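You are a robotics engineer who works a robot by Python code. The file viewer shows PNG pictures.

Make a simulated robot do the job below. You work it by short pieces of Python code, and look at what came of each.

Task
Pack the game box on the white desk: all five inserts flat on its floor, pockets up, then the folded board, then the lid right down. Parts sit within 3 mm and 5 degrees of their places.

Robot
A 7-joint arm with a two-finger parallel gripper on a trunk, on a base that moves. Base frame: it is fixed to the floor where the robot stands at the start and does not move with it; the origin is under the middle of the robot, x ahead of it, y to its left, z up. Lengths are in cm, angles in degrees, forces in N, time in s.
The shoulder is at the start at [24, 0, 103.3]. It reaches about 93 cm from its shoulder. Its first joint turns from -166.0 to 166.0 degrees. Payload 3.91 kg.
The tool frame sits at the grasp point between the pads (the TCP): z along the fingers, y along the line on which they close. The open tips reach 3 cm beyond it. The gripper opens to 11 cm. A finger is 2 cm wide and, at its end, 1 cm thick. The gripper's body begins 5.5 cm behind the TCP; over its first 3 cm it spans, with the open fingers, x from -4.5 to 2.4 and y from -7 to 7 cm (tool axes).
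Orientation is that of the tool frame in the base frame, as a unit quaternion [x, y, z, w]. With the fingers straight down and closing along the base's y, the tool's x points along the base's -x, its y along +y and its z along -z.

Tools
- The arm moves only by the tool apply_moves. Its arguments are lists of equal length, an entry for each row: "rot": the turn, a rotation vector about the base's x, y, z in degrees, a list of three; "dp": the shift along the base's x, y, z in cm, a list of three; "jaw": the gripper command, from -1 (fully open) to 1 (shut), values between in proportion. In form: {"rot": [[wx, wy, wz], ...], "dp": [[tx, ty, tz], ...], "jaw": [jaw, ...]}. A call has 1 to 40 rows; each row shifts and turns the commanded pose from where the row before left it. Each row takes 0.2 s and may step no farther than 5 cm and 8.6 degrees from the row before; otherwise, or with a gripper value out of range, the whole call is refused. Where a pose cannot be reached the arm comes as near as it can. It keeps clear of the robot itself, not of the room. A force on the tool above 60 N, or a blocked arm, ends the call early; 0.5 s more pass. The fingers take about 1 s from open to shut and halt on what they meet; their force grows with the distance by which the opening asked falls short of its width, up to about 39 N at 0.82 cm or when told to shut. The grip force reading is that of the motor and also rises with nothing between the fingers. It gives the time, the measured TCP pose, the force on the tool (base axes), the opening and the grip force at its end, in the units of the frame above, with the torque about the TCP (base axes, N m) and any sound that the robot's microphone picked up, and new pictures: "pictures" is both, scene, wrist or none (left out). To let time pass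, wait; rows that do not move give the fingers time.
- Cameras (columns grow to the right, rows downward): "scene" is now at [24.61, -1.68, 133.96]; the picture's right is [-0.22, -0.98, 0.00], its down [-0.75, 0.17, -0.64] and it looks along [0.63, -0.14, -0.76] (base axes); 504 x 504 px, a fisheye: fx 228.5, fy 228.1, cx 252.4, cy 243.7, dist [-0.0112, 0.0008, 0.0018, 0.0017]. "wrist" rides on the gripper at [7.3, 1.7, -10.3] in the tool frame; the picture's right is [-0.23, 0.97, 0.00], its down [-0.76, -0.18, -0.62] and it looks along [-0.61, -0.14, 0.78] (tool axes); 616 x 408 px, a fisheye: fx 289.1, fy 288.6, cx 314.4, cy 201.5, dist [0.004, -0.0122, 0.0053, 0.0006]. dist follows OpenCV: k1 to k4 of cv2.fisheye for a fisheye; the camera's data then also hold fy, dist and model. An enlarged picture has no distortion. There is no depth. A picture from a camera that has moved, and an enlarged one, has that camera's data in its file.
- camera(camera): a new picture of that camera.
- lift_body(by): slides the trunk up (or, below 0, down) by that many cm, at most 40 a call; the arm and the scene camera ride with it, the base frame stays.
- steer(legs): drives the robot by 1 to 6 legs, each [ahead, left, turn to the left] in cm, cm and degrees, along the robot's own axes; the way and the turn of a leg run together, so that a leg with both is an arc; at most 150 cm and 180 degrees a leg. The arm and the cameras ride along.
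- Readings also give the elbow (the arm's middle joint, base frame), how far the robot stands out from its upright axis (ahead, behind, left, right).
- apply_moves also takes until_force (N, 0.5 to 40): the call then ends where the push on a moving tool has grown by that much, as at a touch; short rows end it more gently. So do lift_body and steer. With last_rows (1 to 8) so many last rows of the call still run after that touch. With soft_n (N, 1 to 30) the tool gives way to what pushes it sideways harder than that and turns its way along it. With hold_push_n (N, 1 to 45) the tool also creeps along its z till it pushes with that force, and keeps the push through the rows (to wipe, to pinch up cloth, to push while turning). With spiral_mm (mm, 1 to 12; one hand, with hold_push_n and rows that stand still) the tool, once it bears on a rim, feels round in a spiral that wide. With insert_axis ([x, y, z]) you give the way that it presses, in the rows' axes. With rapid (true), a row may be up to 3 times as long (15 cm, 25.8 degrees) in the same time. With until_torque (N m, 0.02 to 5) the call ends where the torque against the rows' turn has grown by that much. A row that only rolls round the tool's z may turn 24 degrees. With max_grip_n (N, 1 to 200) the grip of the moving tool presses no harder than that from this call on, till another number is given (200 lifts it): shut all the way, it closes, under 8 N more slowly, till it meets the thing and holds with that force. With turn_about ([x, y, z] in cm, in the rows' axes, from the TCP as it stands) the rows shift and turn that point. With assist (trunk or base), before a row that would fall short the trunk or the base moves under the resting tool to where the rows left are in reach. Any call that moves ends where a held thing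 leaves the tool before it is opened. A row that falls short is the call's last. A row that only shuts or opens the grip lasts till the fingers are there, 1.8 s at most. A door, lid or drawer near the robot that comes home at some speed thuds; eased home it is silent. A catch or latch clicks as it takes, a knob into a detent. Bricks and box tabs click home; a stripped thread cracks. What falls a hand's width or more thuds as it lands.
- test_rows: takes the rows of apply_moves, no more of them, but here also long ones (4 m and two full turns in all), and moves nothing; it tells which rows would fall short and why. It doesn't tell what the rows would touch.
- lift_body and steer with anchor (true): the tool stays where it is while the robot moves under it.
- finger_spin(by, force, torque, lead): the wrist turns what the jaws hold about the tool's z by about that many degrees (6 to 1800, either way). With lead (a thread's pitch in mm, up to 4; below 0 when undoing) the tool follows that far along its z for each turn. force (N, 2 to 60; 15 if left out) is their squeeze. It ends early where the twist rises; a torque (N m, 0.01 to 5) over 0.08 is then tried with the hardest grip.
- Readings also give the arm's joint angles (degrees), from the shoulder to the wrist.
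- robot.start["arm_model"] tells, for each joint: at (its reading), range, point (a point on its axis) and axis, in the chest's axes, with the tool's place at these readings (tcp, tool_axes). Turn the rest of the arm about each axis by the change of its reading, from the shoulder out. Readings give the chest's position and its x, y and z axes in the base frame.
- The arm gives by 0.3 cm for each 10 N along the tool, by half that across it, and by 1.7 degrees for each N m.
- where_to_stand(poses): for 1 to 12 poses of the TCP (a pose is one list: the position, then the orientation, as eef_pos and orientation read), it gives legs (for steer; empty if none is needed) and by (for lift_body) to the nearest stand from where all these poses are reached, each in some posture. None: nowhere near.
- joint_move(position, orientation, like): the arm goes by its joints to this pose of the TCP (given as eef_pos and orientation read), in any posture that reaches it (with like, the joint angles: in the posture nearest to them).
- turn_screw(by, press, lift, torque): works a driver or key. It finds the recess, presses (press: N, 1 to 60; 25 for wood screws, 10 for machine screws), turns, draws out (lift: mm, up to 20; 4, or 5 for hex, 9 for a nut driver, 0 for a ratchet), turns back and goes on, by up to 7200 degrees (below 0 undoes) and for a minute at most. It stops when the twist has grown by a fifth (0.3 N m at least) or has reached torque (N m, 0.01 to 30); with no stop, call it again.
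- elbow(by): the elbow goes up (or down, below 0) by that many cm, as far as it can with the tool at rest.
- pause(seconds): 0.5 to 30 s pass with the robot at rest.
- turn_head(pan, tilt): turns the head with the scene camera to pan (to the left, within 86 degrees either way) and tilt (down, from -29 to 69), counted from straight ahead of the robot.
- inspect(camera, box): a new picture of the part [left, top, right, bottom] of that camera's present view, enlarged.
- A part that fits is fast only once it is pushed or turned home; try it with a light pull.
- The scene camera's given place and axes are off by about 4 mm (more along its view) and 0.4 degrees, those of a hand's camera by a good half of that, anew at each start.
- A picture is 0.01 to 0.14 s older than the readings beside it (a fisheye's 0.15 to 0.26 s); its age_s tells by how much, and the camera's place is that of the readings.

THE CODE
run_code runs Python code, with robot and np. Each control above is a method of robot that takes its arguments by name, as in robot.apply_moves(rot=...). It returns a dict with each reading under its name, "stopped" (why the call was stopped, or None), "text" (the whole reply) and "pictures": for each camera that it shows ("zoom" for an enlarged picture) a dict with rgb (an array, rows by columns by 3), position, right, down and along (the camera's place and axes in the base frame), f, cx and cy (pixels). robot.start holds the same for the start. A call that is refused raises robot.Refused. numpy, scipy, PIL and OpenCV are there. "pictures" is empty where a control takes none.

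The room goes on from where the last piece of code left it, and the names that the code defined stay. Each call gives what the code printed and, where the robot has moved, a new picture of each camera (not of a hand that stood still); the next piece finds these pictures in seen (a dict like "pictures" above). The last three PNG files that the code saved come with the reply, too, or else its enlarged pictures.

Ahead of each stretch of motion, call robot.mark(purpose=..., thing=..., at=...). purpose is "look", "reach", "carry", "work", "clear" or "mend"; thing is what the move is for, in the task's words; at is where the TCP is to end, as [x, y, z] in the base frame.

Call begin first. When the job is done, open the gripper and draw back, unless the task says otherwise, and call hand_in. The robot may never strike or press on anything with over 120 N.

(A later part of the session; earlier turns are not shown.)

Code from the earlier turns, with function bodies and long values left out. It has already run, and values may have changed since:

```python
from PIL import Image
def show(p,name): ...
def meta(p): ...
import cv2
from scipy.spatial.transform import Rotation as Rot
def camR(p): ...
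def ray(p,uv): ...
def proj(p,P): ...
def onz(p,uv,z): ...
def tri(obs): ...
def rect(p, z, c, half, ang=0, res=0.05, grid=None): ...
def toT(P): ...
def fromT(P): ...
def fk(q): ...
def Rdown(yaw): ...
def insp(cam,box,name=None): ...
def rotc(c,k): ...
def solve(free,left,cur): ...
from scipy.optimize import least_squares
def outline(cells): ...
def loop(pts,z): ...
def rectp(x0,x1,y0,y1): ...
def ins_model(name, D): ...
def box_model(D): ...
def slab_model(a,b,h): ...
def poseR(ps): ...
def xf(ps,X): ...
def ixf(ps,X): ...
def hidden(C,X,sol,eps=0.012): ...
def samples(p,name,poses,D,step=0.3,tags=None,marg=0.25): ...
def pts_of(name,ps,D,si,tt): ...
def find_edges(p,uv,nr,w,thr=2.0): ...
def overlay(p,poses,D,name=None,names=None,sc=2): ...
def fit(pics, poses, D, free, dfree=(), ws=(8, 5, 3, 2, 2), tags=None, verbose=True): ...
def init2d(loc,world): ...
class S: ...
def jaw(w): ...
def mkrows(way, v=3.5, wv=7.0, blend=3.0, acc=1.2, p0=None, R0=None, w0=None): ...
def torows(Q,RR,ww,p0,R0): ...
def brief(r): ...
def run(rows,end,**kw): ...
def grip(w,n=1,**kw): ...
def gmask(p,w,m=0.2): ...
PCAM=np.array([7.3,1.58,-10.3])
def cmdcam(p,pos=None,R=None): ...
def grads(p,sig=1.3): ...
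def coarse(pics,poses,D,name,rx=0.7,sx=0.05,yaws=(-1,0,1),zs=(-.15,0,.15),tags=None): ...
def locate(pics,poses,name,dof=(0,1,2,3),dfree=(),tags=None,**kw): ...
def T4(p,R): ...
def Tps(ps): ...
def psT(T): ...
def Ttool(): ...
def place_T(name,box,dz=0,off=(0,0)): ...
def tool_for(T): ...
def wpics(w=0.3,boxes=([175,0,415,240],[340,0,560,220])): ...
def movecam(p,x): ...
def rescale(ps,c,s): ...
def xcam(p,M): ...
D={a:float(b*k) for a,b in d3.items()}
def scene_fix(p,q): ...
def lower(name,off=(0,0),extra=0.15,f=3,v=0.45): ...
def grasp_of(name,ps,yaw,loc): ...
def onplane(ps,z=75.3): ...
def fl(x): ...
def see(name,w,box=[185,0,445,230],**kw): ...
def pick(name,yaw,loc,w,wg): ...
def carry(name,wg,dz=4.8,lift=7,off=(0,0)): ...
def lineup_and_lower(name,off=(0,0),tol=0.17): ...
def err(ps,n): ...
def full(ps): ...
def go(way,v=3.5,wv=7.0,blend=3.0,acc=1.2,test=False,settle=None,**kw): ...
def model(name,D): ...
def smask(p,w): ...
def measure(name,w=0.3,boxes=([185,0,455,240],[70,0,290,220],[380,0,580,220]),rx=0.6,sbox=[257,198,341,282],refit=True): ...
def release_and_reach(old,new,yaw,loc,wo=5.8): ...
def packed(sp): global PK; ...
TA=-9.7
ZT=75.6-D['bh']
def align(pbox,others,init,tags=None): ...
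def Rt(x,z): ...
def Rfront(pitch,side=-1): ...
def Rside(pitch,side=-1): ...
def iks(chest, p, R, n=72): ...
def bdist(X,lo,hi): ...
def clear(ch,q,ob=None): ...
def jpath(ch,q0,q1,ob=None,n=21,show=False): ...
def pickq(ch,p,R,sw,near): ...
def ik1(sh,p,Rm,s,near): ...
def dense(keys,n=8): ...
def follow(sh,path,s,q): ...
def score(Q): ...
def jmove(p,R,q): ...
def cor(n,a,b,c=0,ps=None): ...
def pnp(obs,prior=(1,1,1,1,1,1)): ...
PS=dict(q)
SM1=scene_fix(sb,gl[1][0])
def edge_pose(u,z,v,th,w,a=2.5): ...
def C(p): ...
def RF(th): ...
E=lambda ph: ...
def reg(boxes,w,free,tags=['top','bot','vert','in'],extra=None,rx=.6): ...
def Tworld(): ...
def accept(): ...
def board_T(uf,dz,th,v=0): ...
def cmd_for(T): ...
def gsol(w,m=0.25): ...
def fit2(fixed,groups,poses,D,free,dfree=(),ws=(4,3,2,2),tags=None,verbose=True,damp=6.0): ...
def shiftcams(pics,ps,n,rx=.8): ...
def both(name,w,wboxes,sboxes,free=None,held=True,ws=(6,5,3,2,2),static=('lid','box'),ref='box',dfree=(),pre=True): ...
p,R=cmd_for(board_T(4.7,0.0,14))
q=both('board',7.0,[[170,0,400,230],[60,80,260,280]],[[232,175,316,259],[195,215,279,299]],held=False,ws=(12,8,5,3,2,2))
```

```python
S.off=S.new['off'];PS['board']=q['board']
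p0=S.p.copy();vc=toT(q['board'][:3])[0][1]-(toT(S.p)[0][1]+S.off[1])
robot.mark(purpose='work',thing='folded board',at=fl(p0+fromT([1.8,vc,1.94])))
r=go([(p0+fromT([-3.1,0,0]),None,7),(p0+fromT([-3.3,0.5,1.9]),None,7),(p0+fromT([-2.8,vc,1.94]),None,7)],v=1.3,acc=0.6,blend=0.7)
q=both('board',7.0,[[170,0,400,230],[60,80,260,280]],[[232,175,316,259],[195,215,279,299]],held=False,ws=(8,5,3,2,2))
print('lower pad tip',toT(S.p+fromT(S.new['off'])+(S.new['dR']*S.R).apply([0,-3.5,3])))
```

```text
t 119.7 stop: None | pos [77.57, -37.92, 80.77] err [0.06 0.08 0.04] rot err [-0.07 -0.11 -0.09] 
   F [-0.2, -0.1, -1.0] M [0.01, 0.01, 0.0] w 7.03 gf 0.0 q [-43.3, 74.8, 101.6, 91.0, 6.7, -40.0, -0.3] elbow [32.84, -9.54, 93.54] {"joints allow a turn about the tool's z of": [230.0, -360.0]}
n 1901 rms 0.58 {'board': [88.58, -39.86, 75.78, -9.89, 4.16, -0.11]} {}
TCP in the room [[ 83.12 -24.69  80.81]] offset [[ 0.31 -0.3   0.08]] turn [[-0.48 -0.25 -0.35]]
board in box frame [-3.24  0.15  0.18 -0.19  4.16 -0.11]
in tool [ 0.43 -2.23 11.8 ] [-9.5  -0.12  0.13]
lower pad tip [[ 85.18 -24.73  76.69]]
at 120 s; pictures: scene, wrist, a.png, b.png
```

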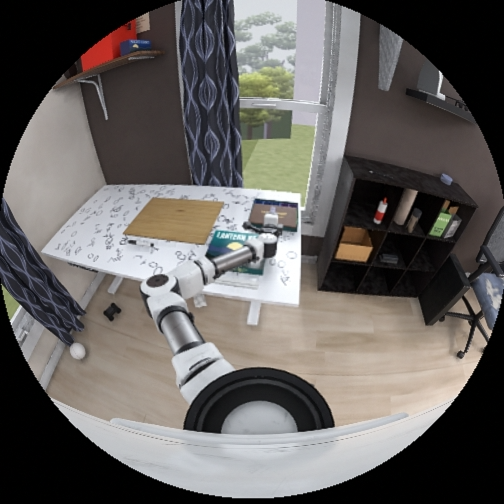

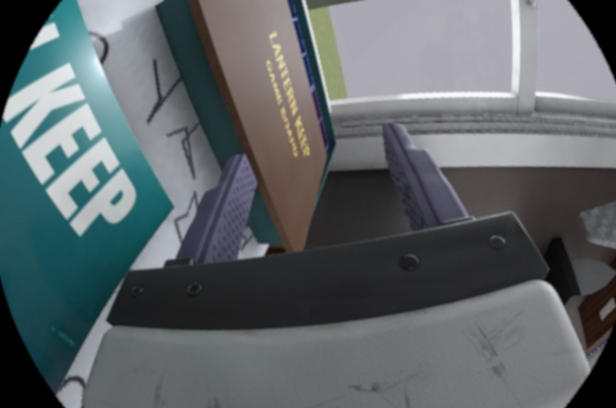

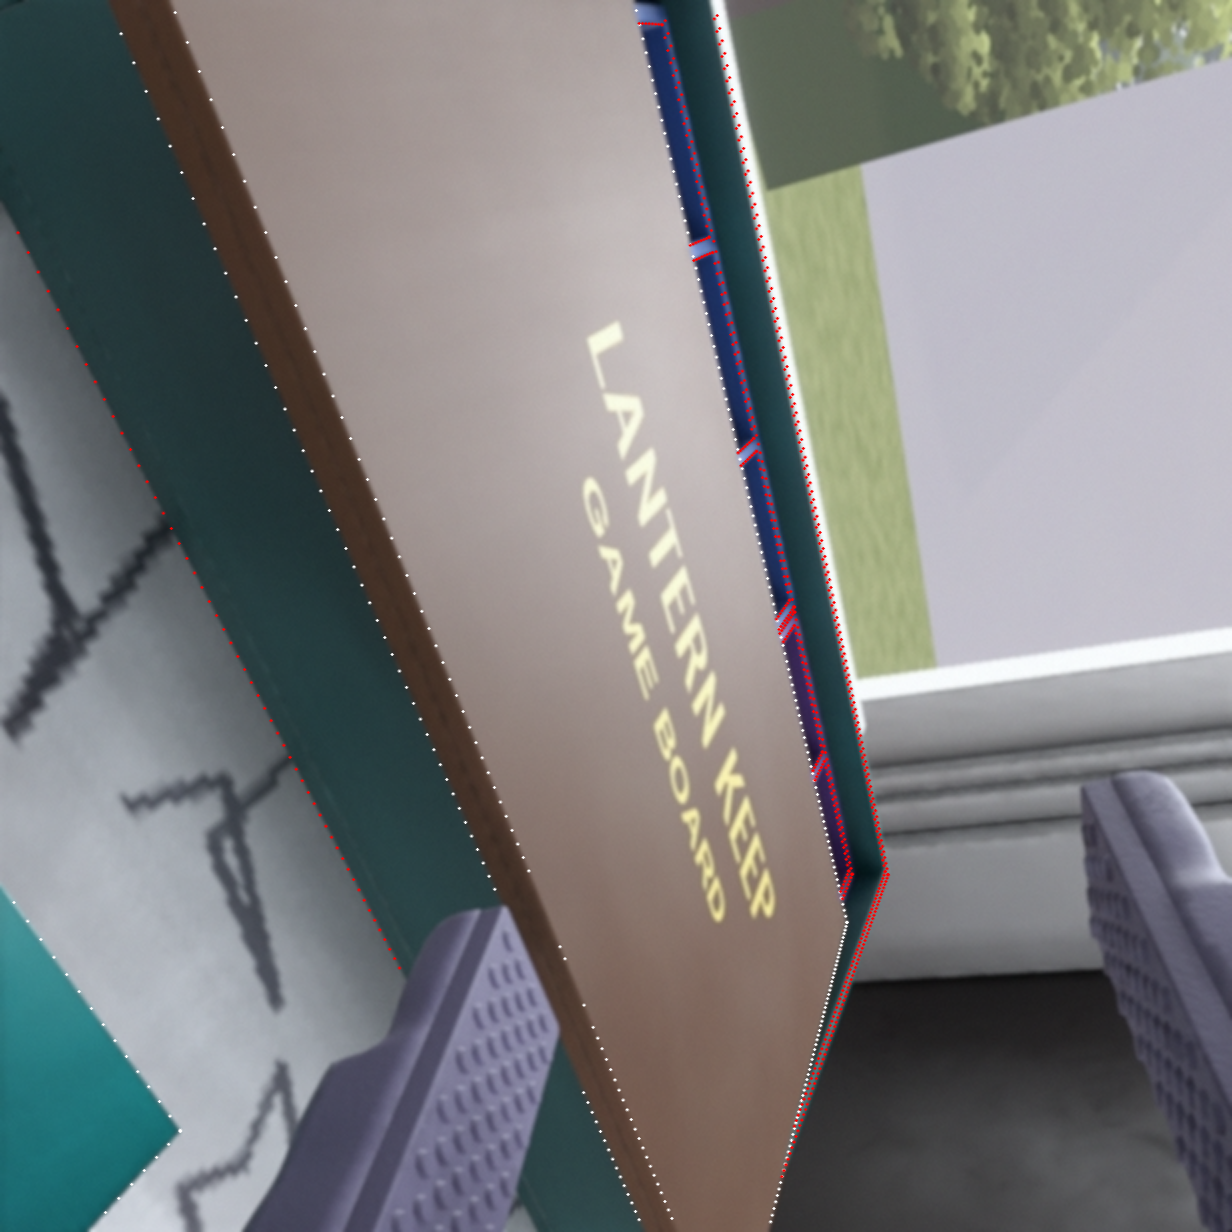

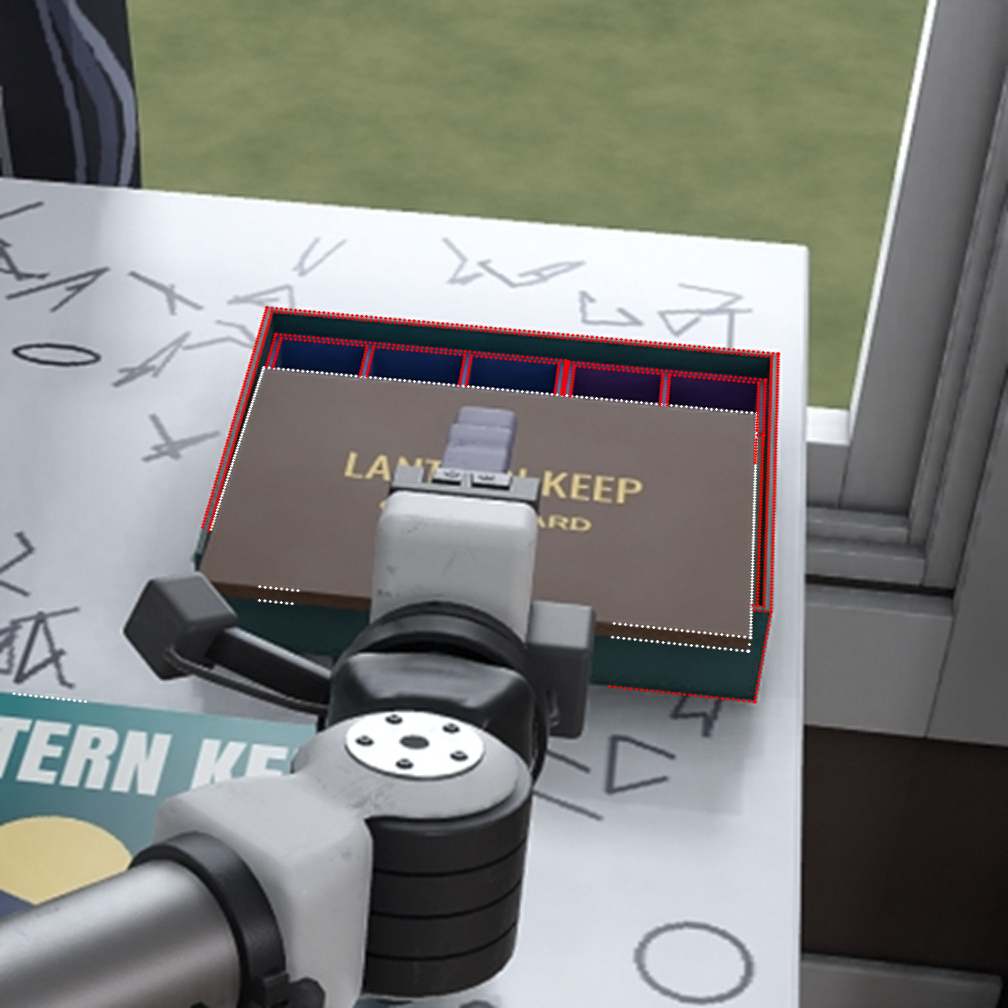

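```python
S.off=S.new['off'];p0=S.p.copy()
steps=np.array([[.35,.2,0],[.55,.05,0],[.75,-.02,0],[.95,-.04,0],[1.0,-.04,0],[1.0,-.04,0],[.7,0,0.05],[0,0,0]])
Q=p0+fromT(np.cumsum(steps,0))
r=run(*torows(Q,Rot.concatenate([S.R]*len(Q)),[7]*len(Q),p0,S.R))
PS['board']=psT(board_T(D['ou'],0,0))
q=both('board',7.0,[[170,0,400,230],[60,80,260,280]],[[232,175,316,259],[195,215,279,299]],held=False,ws=(8,5,3,2,2))
for a in (1,-1): print([ixf(q['box'],cor('board',a,b,1,q)) for b in (1,-1)])
```

```text
t 121.5 stop: None | pos [82.78, -38.67, 80.87] err [0.02 0.11 0.09] rot err [-0.01 -0.05 -0.05] 
   F [-0.3, -1.2, -0.2] M [-0.05, 0.0, -0.02] w 7.03 gf 0.2 q [-35.7, 75.2, 99.0, 77.8, 4.8, -33.9, 0.0] elbow [35.56, -13.37, 93.76] {"joints allow a turn about the tool's z of": [230.0, -360.0]}
n 1441 rms 0.64 {'board': [91.62, -40.51, 75.23, -9.92, -0.05, -0.1]} {}
TCP in the room [[ 88.38 -24.29  80.93]] offset [[ 0.27 -0.    0.15]] turn [[-0.58 -0.2  -0.5 ]]
board in box frame [-0.14  0.02 -0.37 -0.22 -0.05 -0.1 ]
in tool [-0.07 -3.39  9.87] [-13.76  -0.     0.26]
[array([ 7.87, 10.07, -0.98]), array([  7.79, -10.09,  -0.94])]
[array([-8.07, 10.13, -0.99]), array([ -8.15, -10.03,  -0.96])]
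at 122 s; pictures: scene, wrist, a.png, b.png
```

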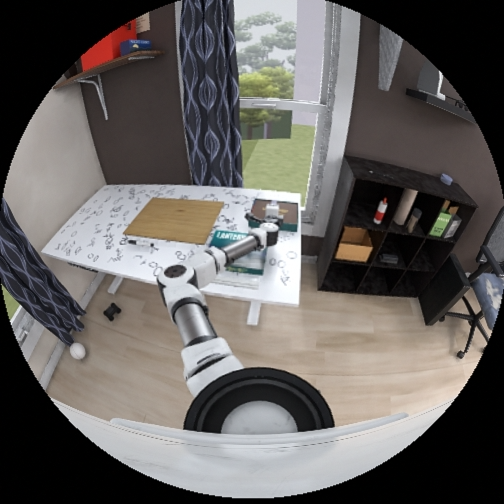

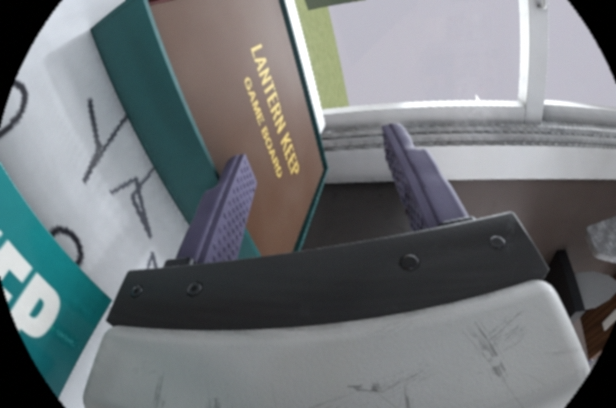

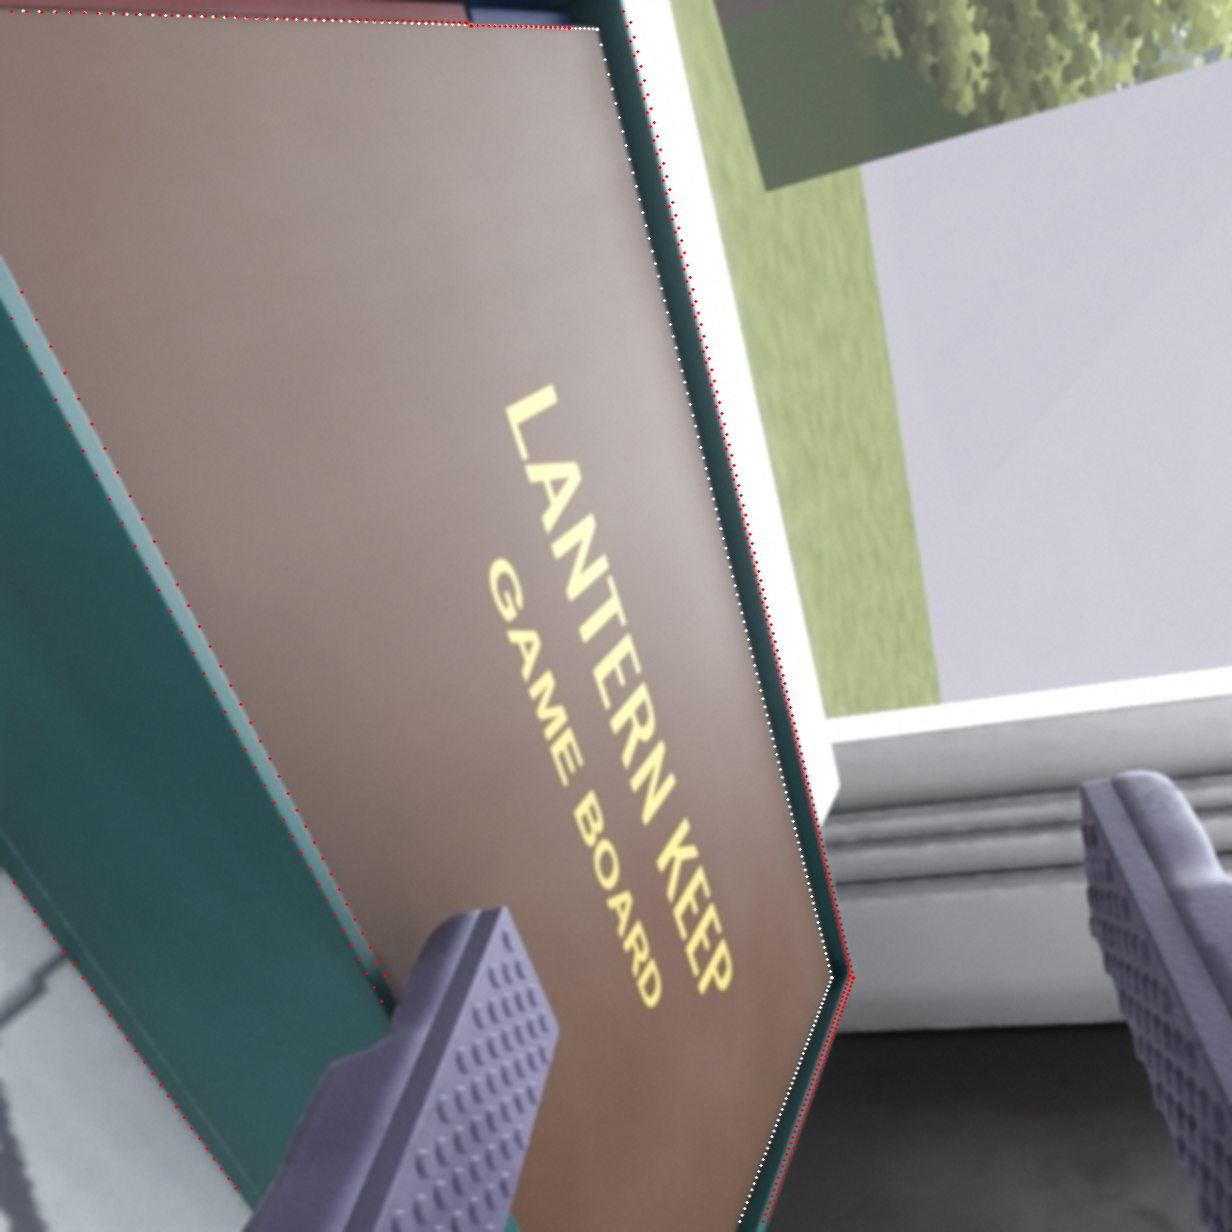

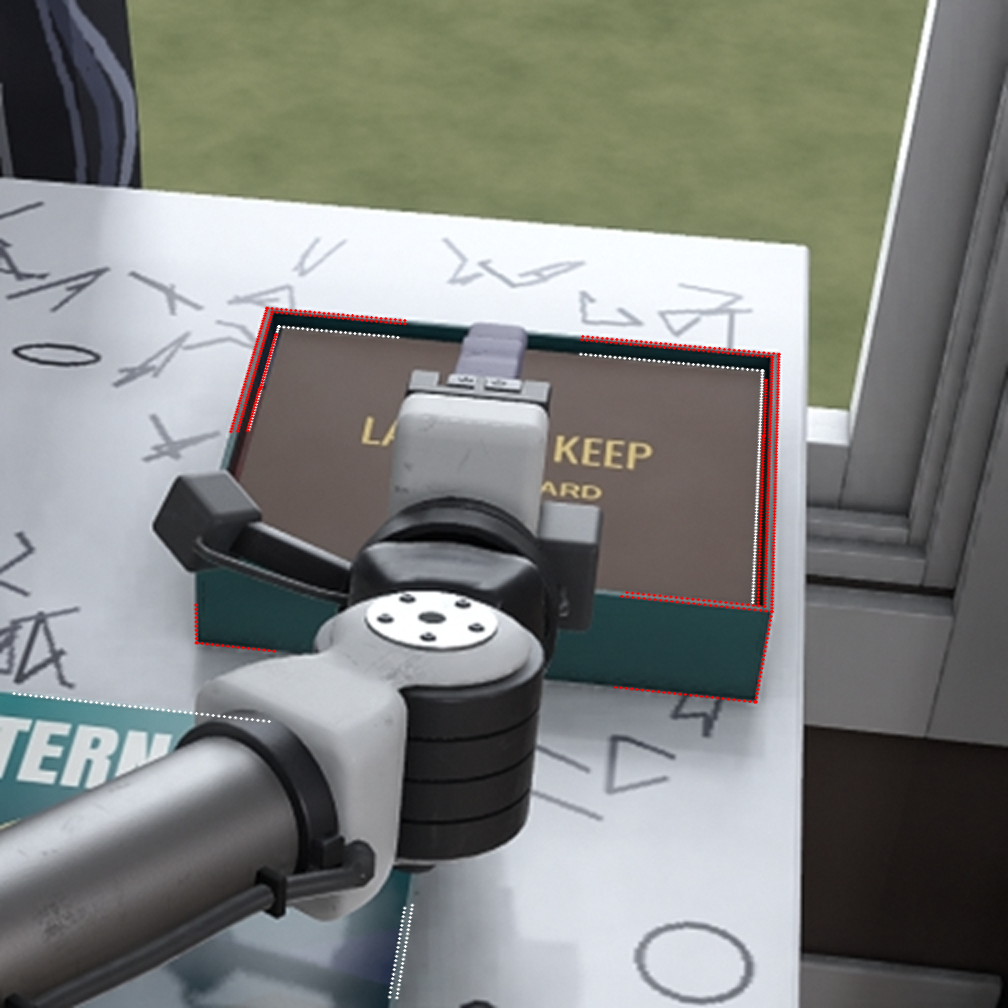

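```python
PS['board']=q['board'];S.off=np.array([0.4,0,0.1])
lc=toT(PS['lid'][:3])[0];vL=lc[1]+D['lv'];print(lc,vL)
pw=toT(S.p)[0]+S.off
way=[(C(pw+[-2,1,4]),RF(22),7.5),(C([lc[0],vL+1.9,81.5]),RF(90),10.6),(C([lc[0],vL+1.9,78.6]),RF(90),10.6)]
go(way+[(C([lc[0],vL+1.9,75.7]),RF(90),10.6),(C([lc[0],vL-15,75.7]),RF(90),10.6)],test=True)
robot.mark(purpose='reach',thing='lid',at=fl(C([lc[0],vL+1.9,75.7])))
r=go(way,blend=2.5)
def reg(w,boxes,names,ref,rx=1.0,free=None,ws=(6,5,3,2,2),dfree=()):
    T=Tworld();Rw=Rot.from_matrix(T[:3,:3])
    wp=[gmask(cmdcam(insp('wrist',b),T[:3,3],Rw),w) for b in boxes]
    w1,M=shiftcams(wp,PS,ref,rx);fr={n:[] for n in names};fr.update(free or {})
    q,d,gl=fit2([],[w1],PS,D,fr,ws=ws,dfree=dfree)
    dR=Rot.from_matrix(camR(gl[0][0])@camR(wp[0]).T);tw=gl[0][0]['position']-(dR*Rw).apply(PCAM)
    print('TCP in the room',toT(tw),'offset',toT(tw-S.p),'turn',toT(np.degrees((dR*S.dR).as_rotvec())))
    for p,n in zip(gl[0],'ab'): overlay(p,q,d,n+'.png')
    S.gl=gl;S.d=d;S.new=dict(off=toT(tw-S.p)[0],dR=dR*S.dR,hold=S.hold);return q
q=reg(10.6,[[130,40,500,290]],['lid','box'],'lid')
```

```text
[ 71.88 -12.62  74.5 ] -1.544644560050969
22 every row is in reach
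t 125.0 stop: None | pos [70.5, -11.7, 78.47] err [-0.02 -0.01 -0.03] rot err [ 0.01  0.16 -0.17] 
   F [-0.4, 0.1, -0.7] M [-0.02, -0.02, 0.0] w 10.65 gf 0.1 q [-39.5, 97.8, 115.8, 52.0, -112.7, -75.3, 92.0] elbow [34.85, -10.2, 106.8] {"joints allow a turn about the tool's z of": [80.0, -270.0]}
n 86 rms 0.24 {} {}
TCP in the room [[71.85 -0.12 78.36]] offset [[ 0.37 -0.48 -0.14]] turn [[-0.13  0.1  -0.15]]
at 125 s; pictures: scene, wrist, a.png
```

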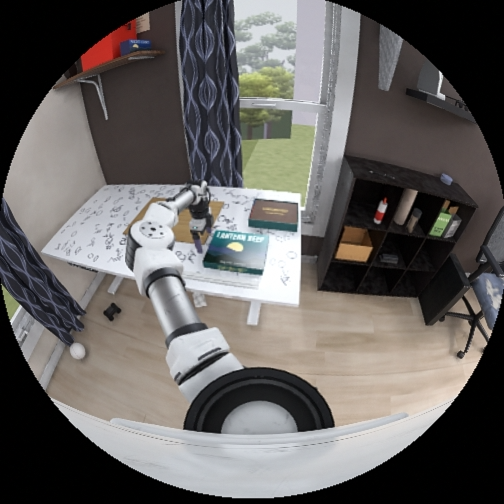

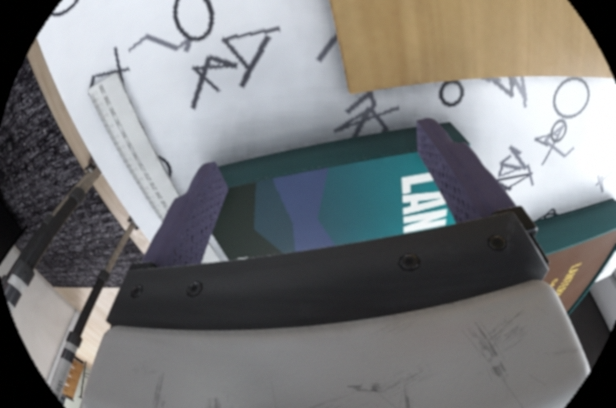

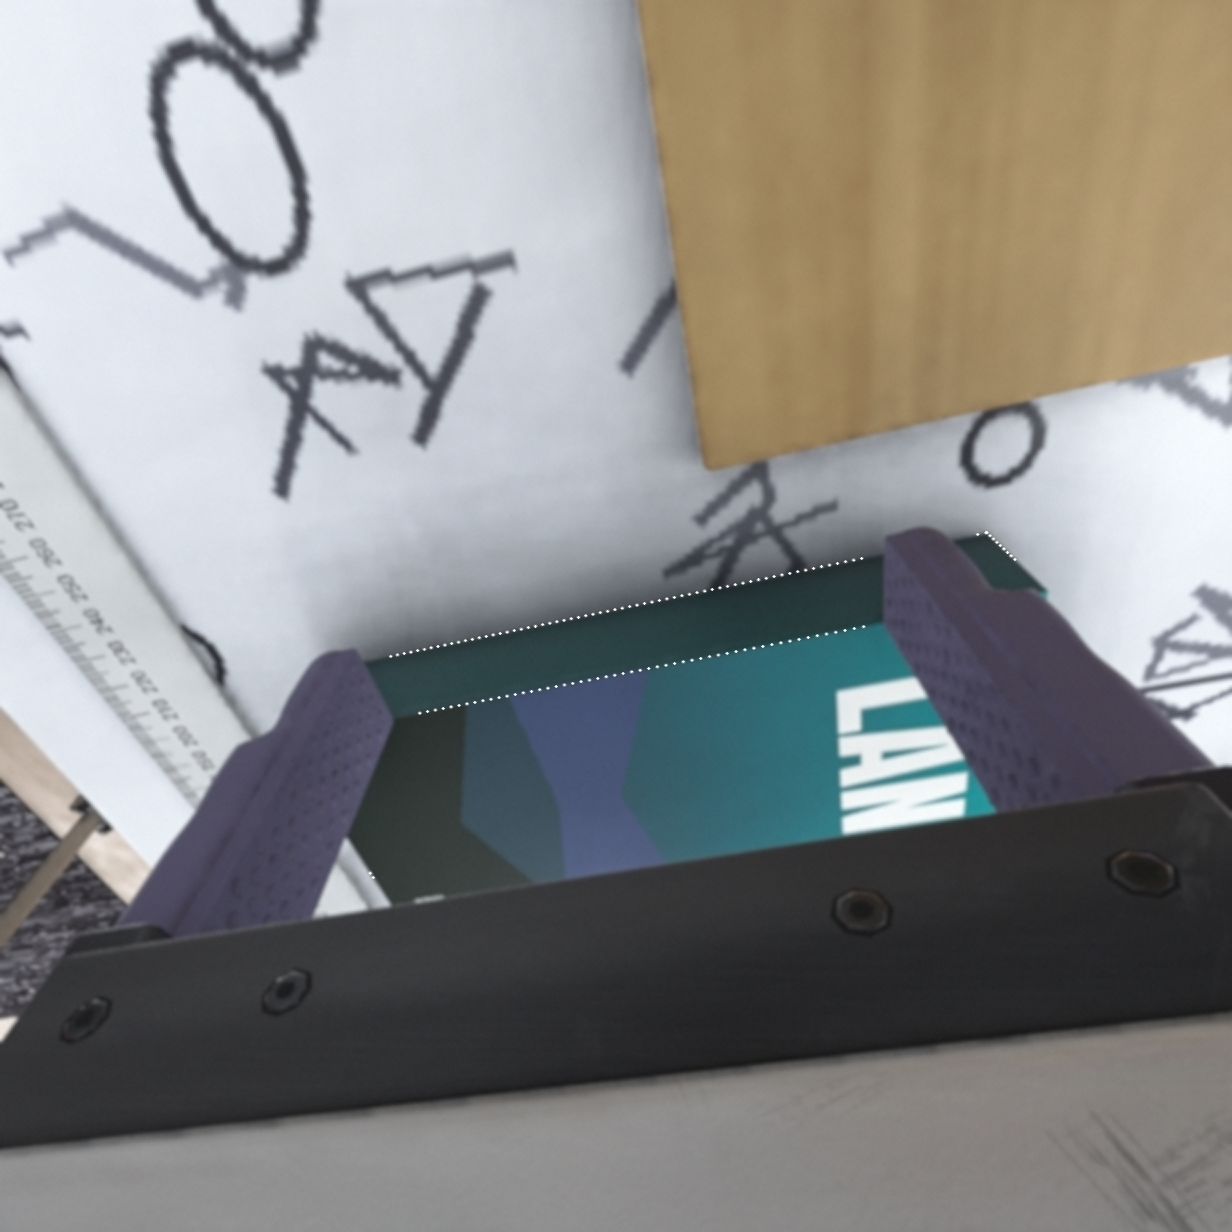

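```python
sbx2=insp('scene',[232,175,316,259],'c.png')
p0=S.p.copy()
r=go([(p0+fromT([0,0.2,-2.8]),None,10.6)],v=0.5,acc=0.5,until_force=4)
if not r['stopped']:
    robot.mark(purpose='work',thing='lid',at=fl(p0+fromT([0,-16.5,-2.8])))
    r=go([(p0+fromT([0,-16.5,-2.8]),None,10.6)],v=1.5,acc=0.35)
sq=xcam(insp('scene',[230,200,330,300],'a.png'),SM1)
```

```text
t 126.8 stop: None | pos [70.44, -11.51, 75.73] err [-0.11 -0.01  0.03] rot err [ 0.01  0.16 -0.09] 
   F [-1.4, 0.0, -0.2] M [0.05, 0.01, 0.0] w 10.65 gf 0.1 q [-38.7, 95.8, 117.9, 50.5, -113.0, -73.0, 92.8] elbow [35.7, -10.56, 105.47] {"joints allow a turn about the tool's z of": [80.0, -270.0]}
t 130.4 stop: None | pos [67.64, -27.84, 75.71] err [-0.1   0.12  0.01] rot err [ 0.01  0.16 -0.17] 
   F [-0.6, -0.5, 0.2] M [-0.03, 0.0, 0.02] w 10.65 gf 0.0 q [-33.5, 100.9, 118.4, 71.2, -111.0, -67.7, 69.0] elbow [36.96, -13.53, 108.42] {"joints allow a turn about the tool's z of": [100.0, -250.0]}
at 130 s; pictures: scene, wrist, c.png, a.png
```

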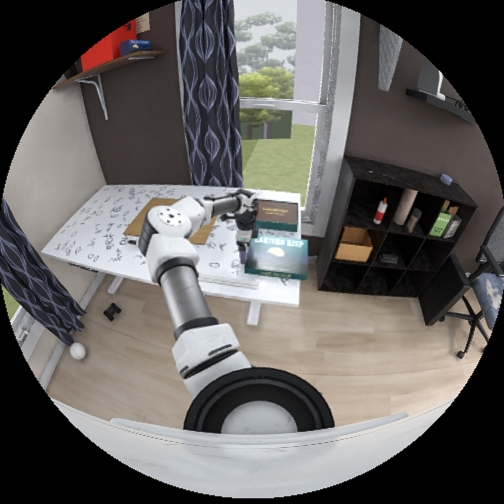

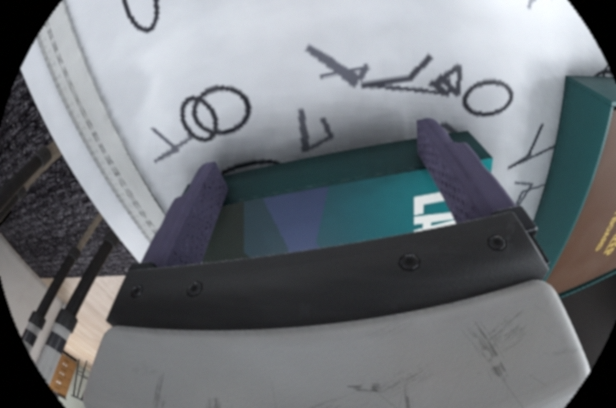

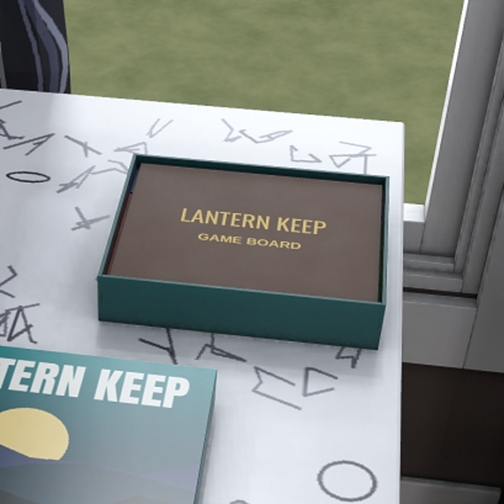

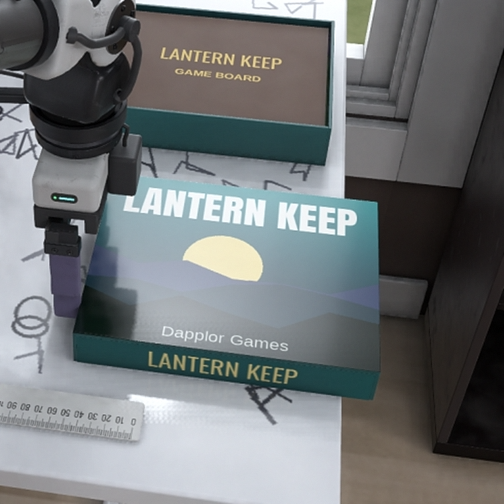

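```python
PS['lid']=np.r_[fromT([71.9,-28.5,74.5]),-9.7,0,0]
keep=S.p;S.p=S.p+fromT(S.off);smask(sq,10.6);S.p=keep
q=coarse([sq],PS,D,'lid',rx=1,zs=(0,),yaws=(-1,0,1));q,d,gl=fit2([],[[sq]],q,D,{'lid':[0,1,3],'box':[],'board':[]},ws=(5,3,2))
PS['lid']=q['lid'];print(toT(q['lid'][:3]),'desk edge',toT(onz(gl[0][0],[(340,420),(338,500),(345,150),(347,20)],ZT)))
q,d,gl=fit2([],[[xcam(sbx2,SM1)]],{k:PS[k] for k in('box','board')},D,{'box':[],'board':[0,1,3]},ws=(4,3,2));print('board',psT(np.linalg.inv(Tps(q['box']))@Tps(q['board'])))
im=rect(seen['scene'],0,fromT([20,-100,0]),120,TA,0.3)
for (u,v),col in (((-13,-33),(0,200,0)),((8,-81),(200,0,0)),((48,-114),(0,0,255))): cv2.circle(im,(int((20-v)/.3),int((140-u)/.3)),int(34/.3),col,2)
Image.fromarray(im).save('a.png')
keys=[([69.4,-46,72.9],Rside(0)),([69.4,-41.2,72.9],Rside(0)),([69.4,-41,80],Rside(0)),([94.8,-39.5,80],Rside(0)),([94.8,-39.5,73.3],Rside(-8)),([97.3,-42,74],Rside(0)),([97.3,-38,74],Rside(0)),([97.3,-36,82],Rside(20)),([97.3,-26.5,78.5],Rside(50))]
path=[(fromT(keys[0][0]),keys[0][1].as_matrix())]+dense(keys,3);res=[]
for u in range(50,80,4):
    for v in (-84,-88,-92,-96,-100):
        res.append((round(float(min(score(follow(fromT([u,v,103.4]),path,s,np.array([-120,70,130,120,40,-90,-20.]))) for s in (85,110))),1),u,v))
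res.sort(reverse=True);print(res[:14])
```

```text
n 850 rms 0.52 {'lid': [66.07, -39.84, 74.5, -9.77, 0.0, 0.0]} {}
[[ 71.84 -28.14  74.5 ]] desk edge [[ 60.63 -36.9   71.26]
 [ 54.   -36.84  71.26]
 [ 91.19 -37.01  71.26]
 [113.04 -37.05  71.26]]
n 852 rms 0.57 {'board': [91.6, -40.62, 75.23, -10.05, -0.05, -0.1]} {}
board [-0.14 -0.1  -0.37 -0.35 -0.05 -0.1 ]
[(14.8, 66, -100), (14.8, 62, -96), (14.6, 58, -96), (14.1, 54, -92), (12.0, 58, -92), (10.4, 62, -92), (10.2, 66, -96), (7.8, 70, -100), (7.8, 58, -88), (7.2, 54, -88), (7.1, 62, -100), (6.1, 66, -92), (5.7, 62, -88), (3.7, 50, -88)]
at 130 s; pictures: a.png
```

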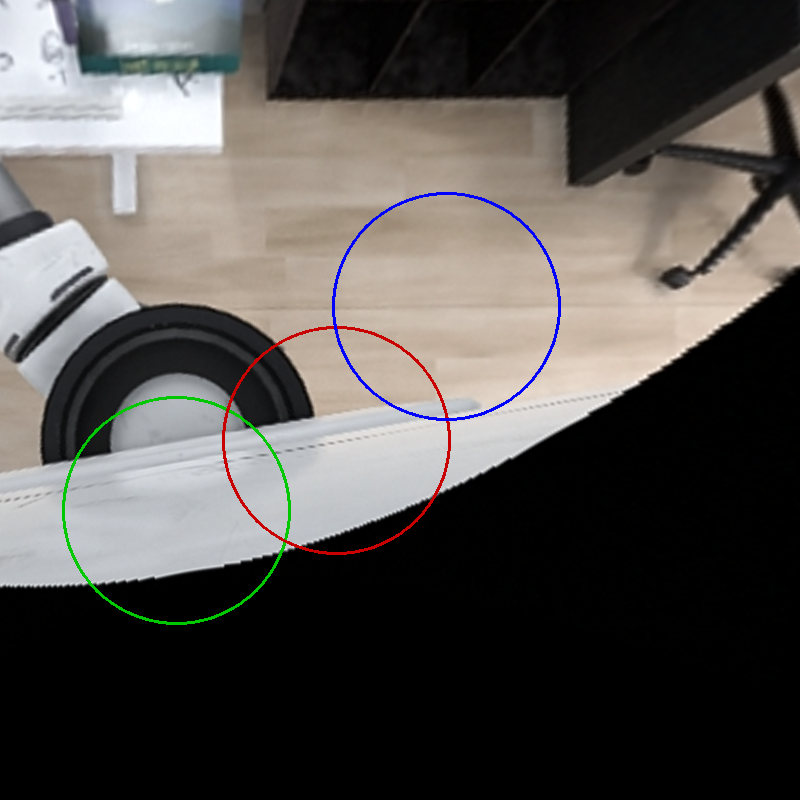

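```python
robot.mark(purpose='clear',thing='lid',at=fl(S.p+fromT([0,1,11])))
r=go([(S.p+fromT([0,1.0,0.8]),None,10.6),(S.p+fromT([0,1,4]),None,10.6),(S.p+fromT([0,1,11]),None,5.5)],blend=0.7,settle=False)
b0=np.array(r['chest position'])[:2]-[14,0];tgt=fromT([47,-114.8,0])[:2];th=np.radians(50)
A=np.array([[np.sin(th),-(1-np.cos(th))],[1-np.cos(th),np.sin(th)]])/th;leg=np.linalg.solve(A,tgt-b0);print(leg)
robot.mark(purpose='reach',thing='lid',at=fl(fromT([69.4,-41,72.9])))
r=robot.steer(legs=[[round(float(leg[0]),1),round(float(leg[1]),1),50]]);print(r['text'])
S.p=np.array(r['eef_pos']);S.R=Rot.from_quat(r['orientation']);S.r=r
print(toT(S.p),toT(np.array(r['chest position'])))
```

```text
t 132.3 stop: None | pos [67.91, -26.91, 86.8] err [0.   0.06 0.1 ] rot err [-0.01 -0.16 -0.26] 
   F [0.4, -0.6, -0.4] M [-0.01, 0.01, -0.06] w 5.53 gf 0.0 q [-36.2, 109.4, 112.4, 71.7, -116.2, -76.2, 71.3] elbow [35.18, -12.93, 114.2] {"joints allow a turn about the tool's z of": [100.0, -250.0]}
[   3.06 -104.34]
t: 140.6
eef_pos: [79.77, -52.31, 86.73]
orientation: [0.413, 0.911, 0.001, 0.001]
ft_force: [0.1, 0.3, 0.0]
torque: [0.02, 0.03, 0.01]
width: 5.53
grasp_force: 0.1
joint angles: [-36.2, 109.4, 112.4, 71.6, -116.2, -76.2, 71.3]
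elbow: [48.49, -68.9, 114.24]
trunk travel left (down, up): [-55.0, 13.2]
robot x, y, heading: [28.15, -121.61, 50.9]
stands out: [92.2, 34.0, 34.0, 34.0]
chest position: [36.96, -110.72, 103.59]
chest axes: [[0.631, 0.7758, 0.0004], [-0.7758, 0.631, 0.0005], [0.0001, -0.0006, 1.0]]
head pan, tilt: [0.1, 43.9]
cut short: leg 1
[[ 87.44 -38.12  86.73]] [[  55.09 -102.91  103.59]]
at 141 s; pictures: scene, wrist
```

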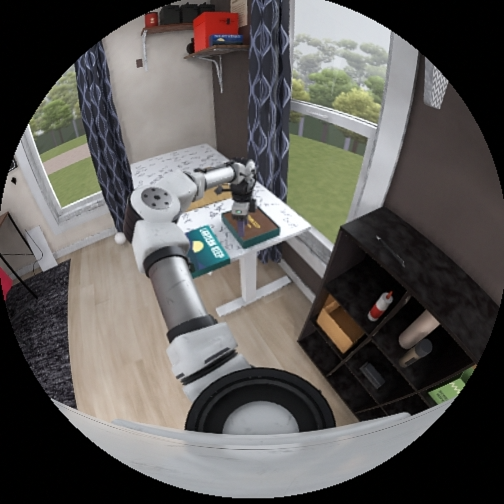

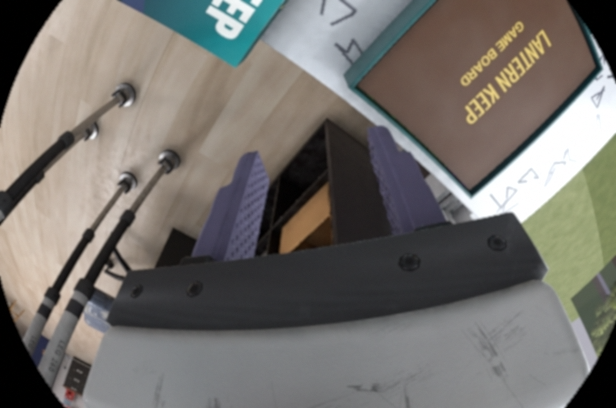

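```python
print(r['stopped'])
S.off=np.array([0.2,-0.2,0]);S.dR=Rot.identity()
PS['board'][4:]=0;PS['board'][2]=75.2
q=reg(5.5,[[335,0,610,200],[110,0,400,110]],['box','lid'],'box',rx=1.6,free={'board':range(6),'lid':[0,1,3]},ws=(8,6,5,3,2,2),dfree=['ou','ov'])
print('board',psT(np.linalg.inv(Tps(q['box']))@Tps(q['board'])),'lid',toT(q['lid'][:3]))
s10=insp('scene',[205,185,289,269],'c.png')
```

```text
None
n 1231 rms 0.49 {'lid': [66.15, -39.87, 74.5, -9.88, 0.0, 0.0], 'board': [91.61, -40.63, 75.17, -9.8, -0.02, -0.08]} {'ou': 8.087, 'ov': 10.098}
TCP in the room [[ 87.59 -37.73  86.54]] offset [[ 0.14  0.39 -0.19]] turn [[-0.41 -0.2  -0.11]]
board [-0.12 -0.1  -0.43 -0.1  -0.02 -0.08] lid [[ 71.92 -28.16  74.5 ]]
at 141 s; pictures: a.png, b.png, c.png
```

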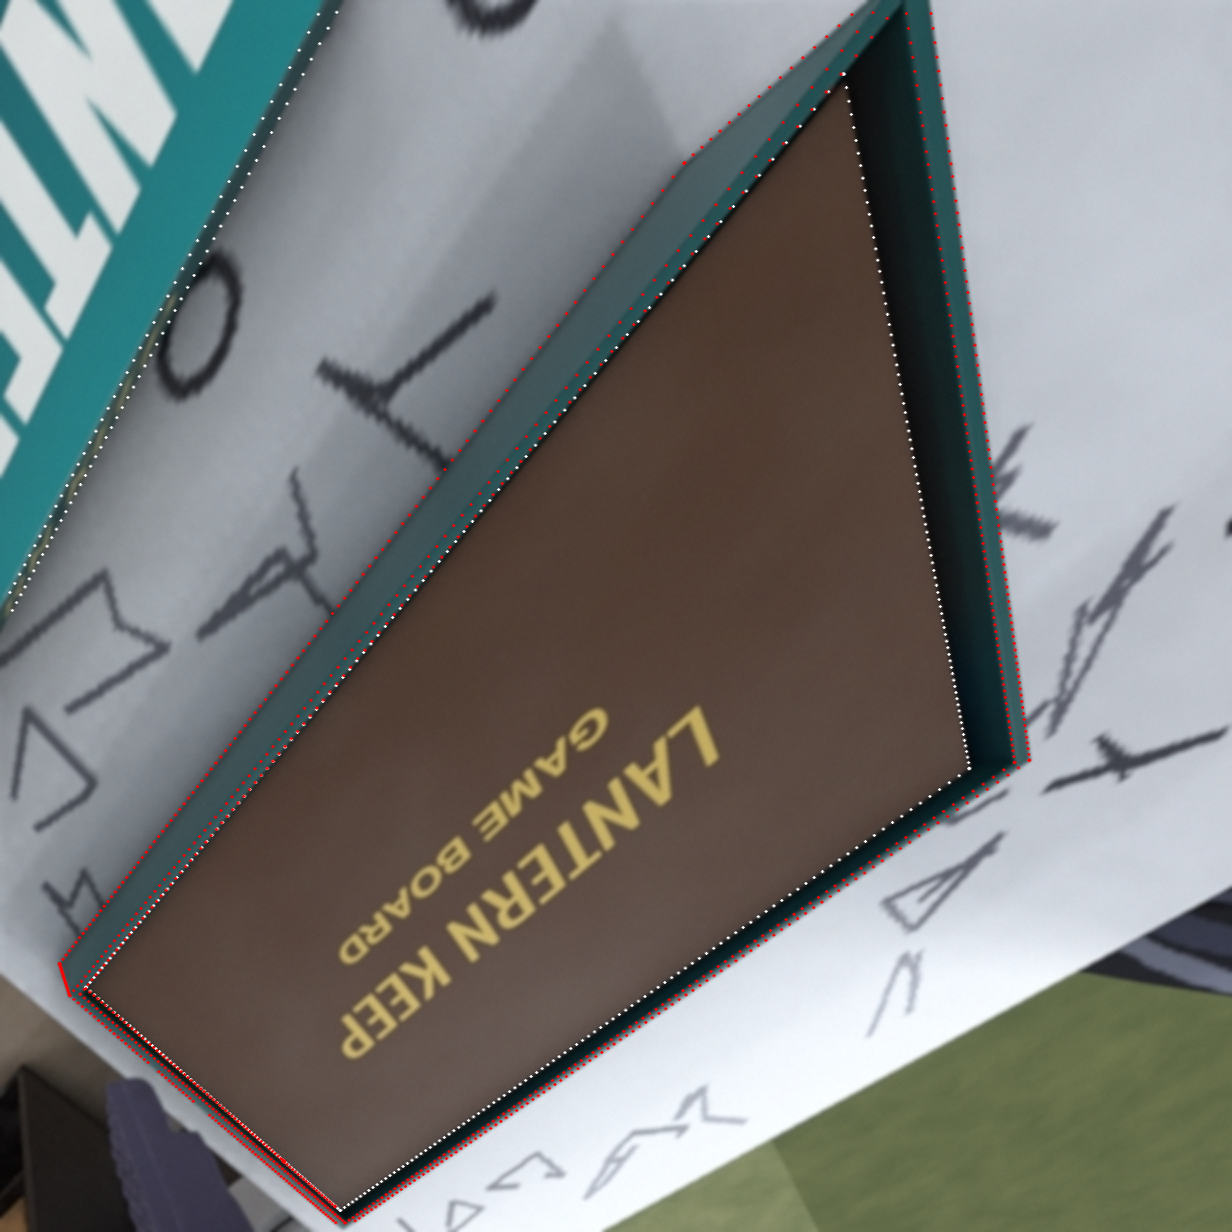

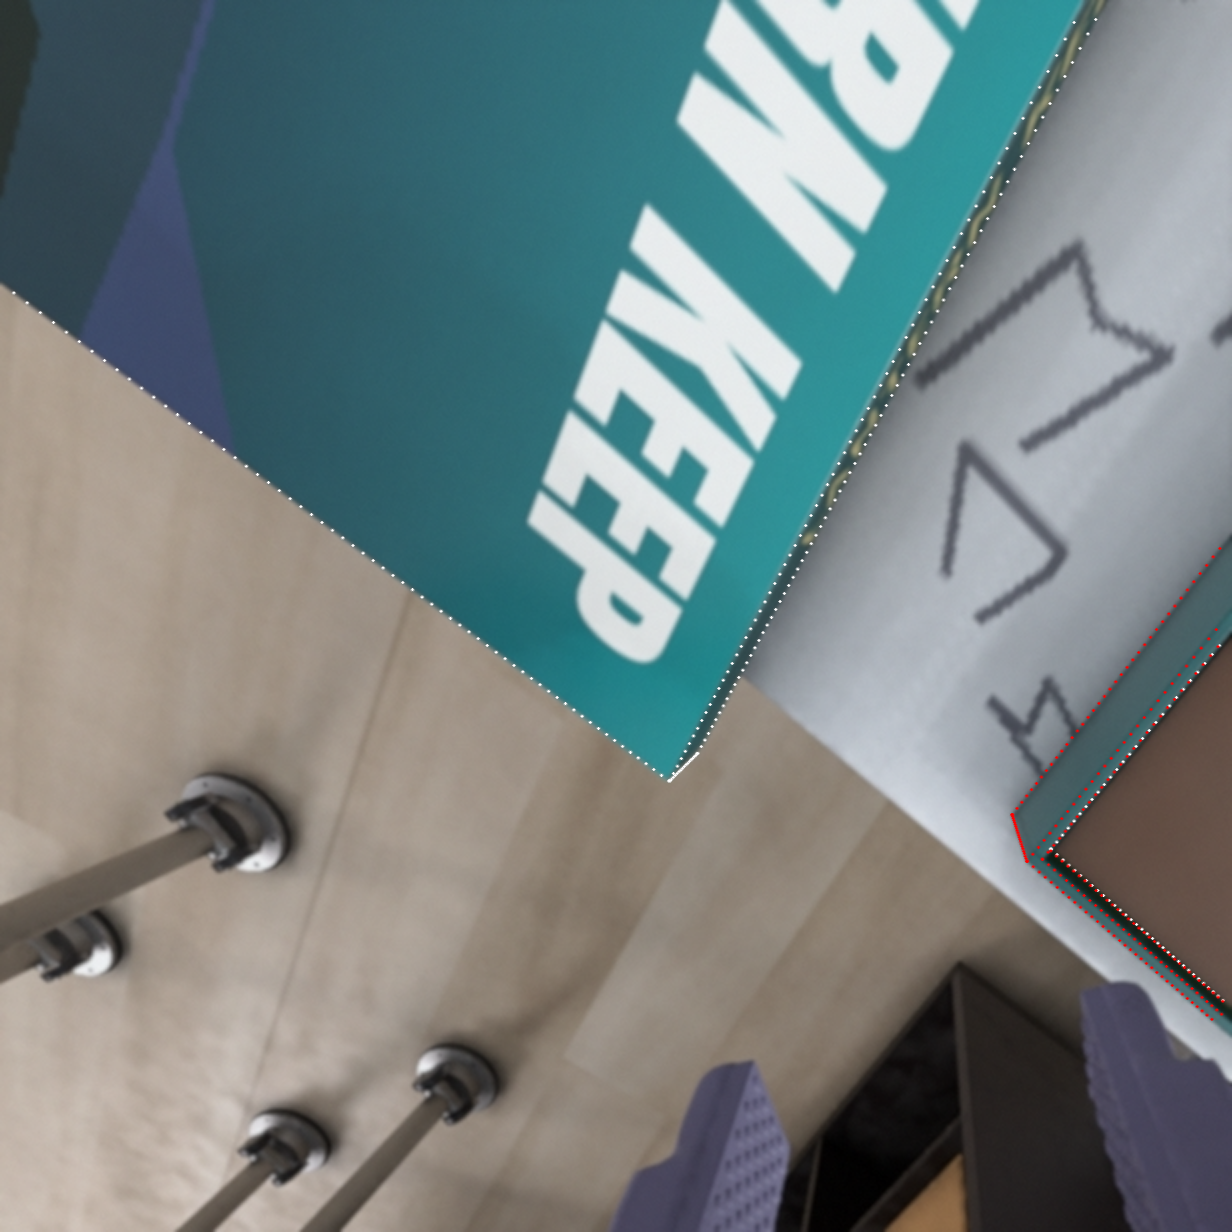

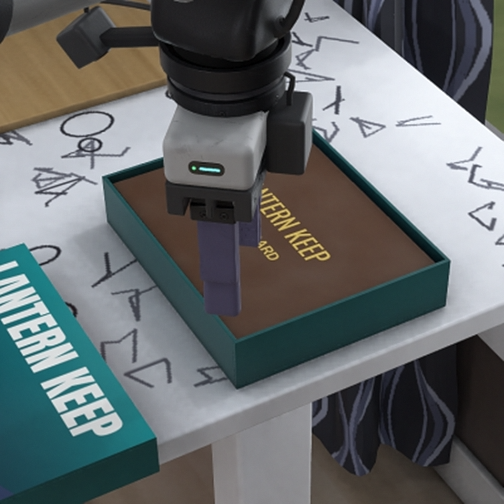

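```python
S.off,S.dR=S.new['off'],S.new['dR'];PS.update(board=q['board'],lid=q['lid']);D.update(ou=8.04,ov=10.1)
q=reg(5.5,[[335,10,438,113],[425,95,528,198],[510,10,613,113],[380,0,483,80],[540,0,616,80]],['box'],'box',rx=0.2,free={'board':range(4)},ws=(8,6,5,3,2,2),dfree=['ou','ov'])
print('board',psT(np.linalg.inv(Tps(q['box']))@Tps(q['board'])))
ch=np.array(S.r['chest position']);CA=np.array(S.r['chest axes']).T
pre=np.array([69.3,-45.5,73.0])
def RS(th): return S.dR.inv()*Rside(th)
way=[(C([73,-47,82]),RS(20),5.6),(C(pre),RS(0),5.6)]
go(way+[(C([69.3,-41,73]),RS(0),5.6)],test=True)
rows,_=mkrows(way+[(C([69.3,-41,73]),RS(0),5.6),(C([69.3,-41,80]),RS(0),5.6),(C([94.8,-39.5,80]),RS(0),5.6),(C([94.8,-39.5,73.3]),RS(-8),5.6),(C([97.3,-38,74]),RS(0),5.6),(C([97.3,-36,82]),RS(20),5.6),(C([97.3,-26.5,78.5]),RS(50),5.6)],v=5,wv=8.5,acc=5);print(len(rows['dp']),robot.test_rows(**rows)['text'])
```

```text
n 1194 rms 0.51 {'board': [91.58, -40.6, 75.15, -9.85, -0.02, -0.08]} {'ou': 8.05, 'ov': 10.084}
TCP in the room [[ 87.61 -37.78  86.42]] offset [[ 0.16  0.35 -0.31]] turn [[-0.14 -0.14 -0.08]]
board [-0.16 -0.08 -0.45 -0.15 -0.02 -0.08]
20 every row is in reach
29 every row is in reach
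at 141 s; pictures: scene, wrist, a.png, b.png
```

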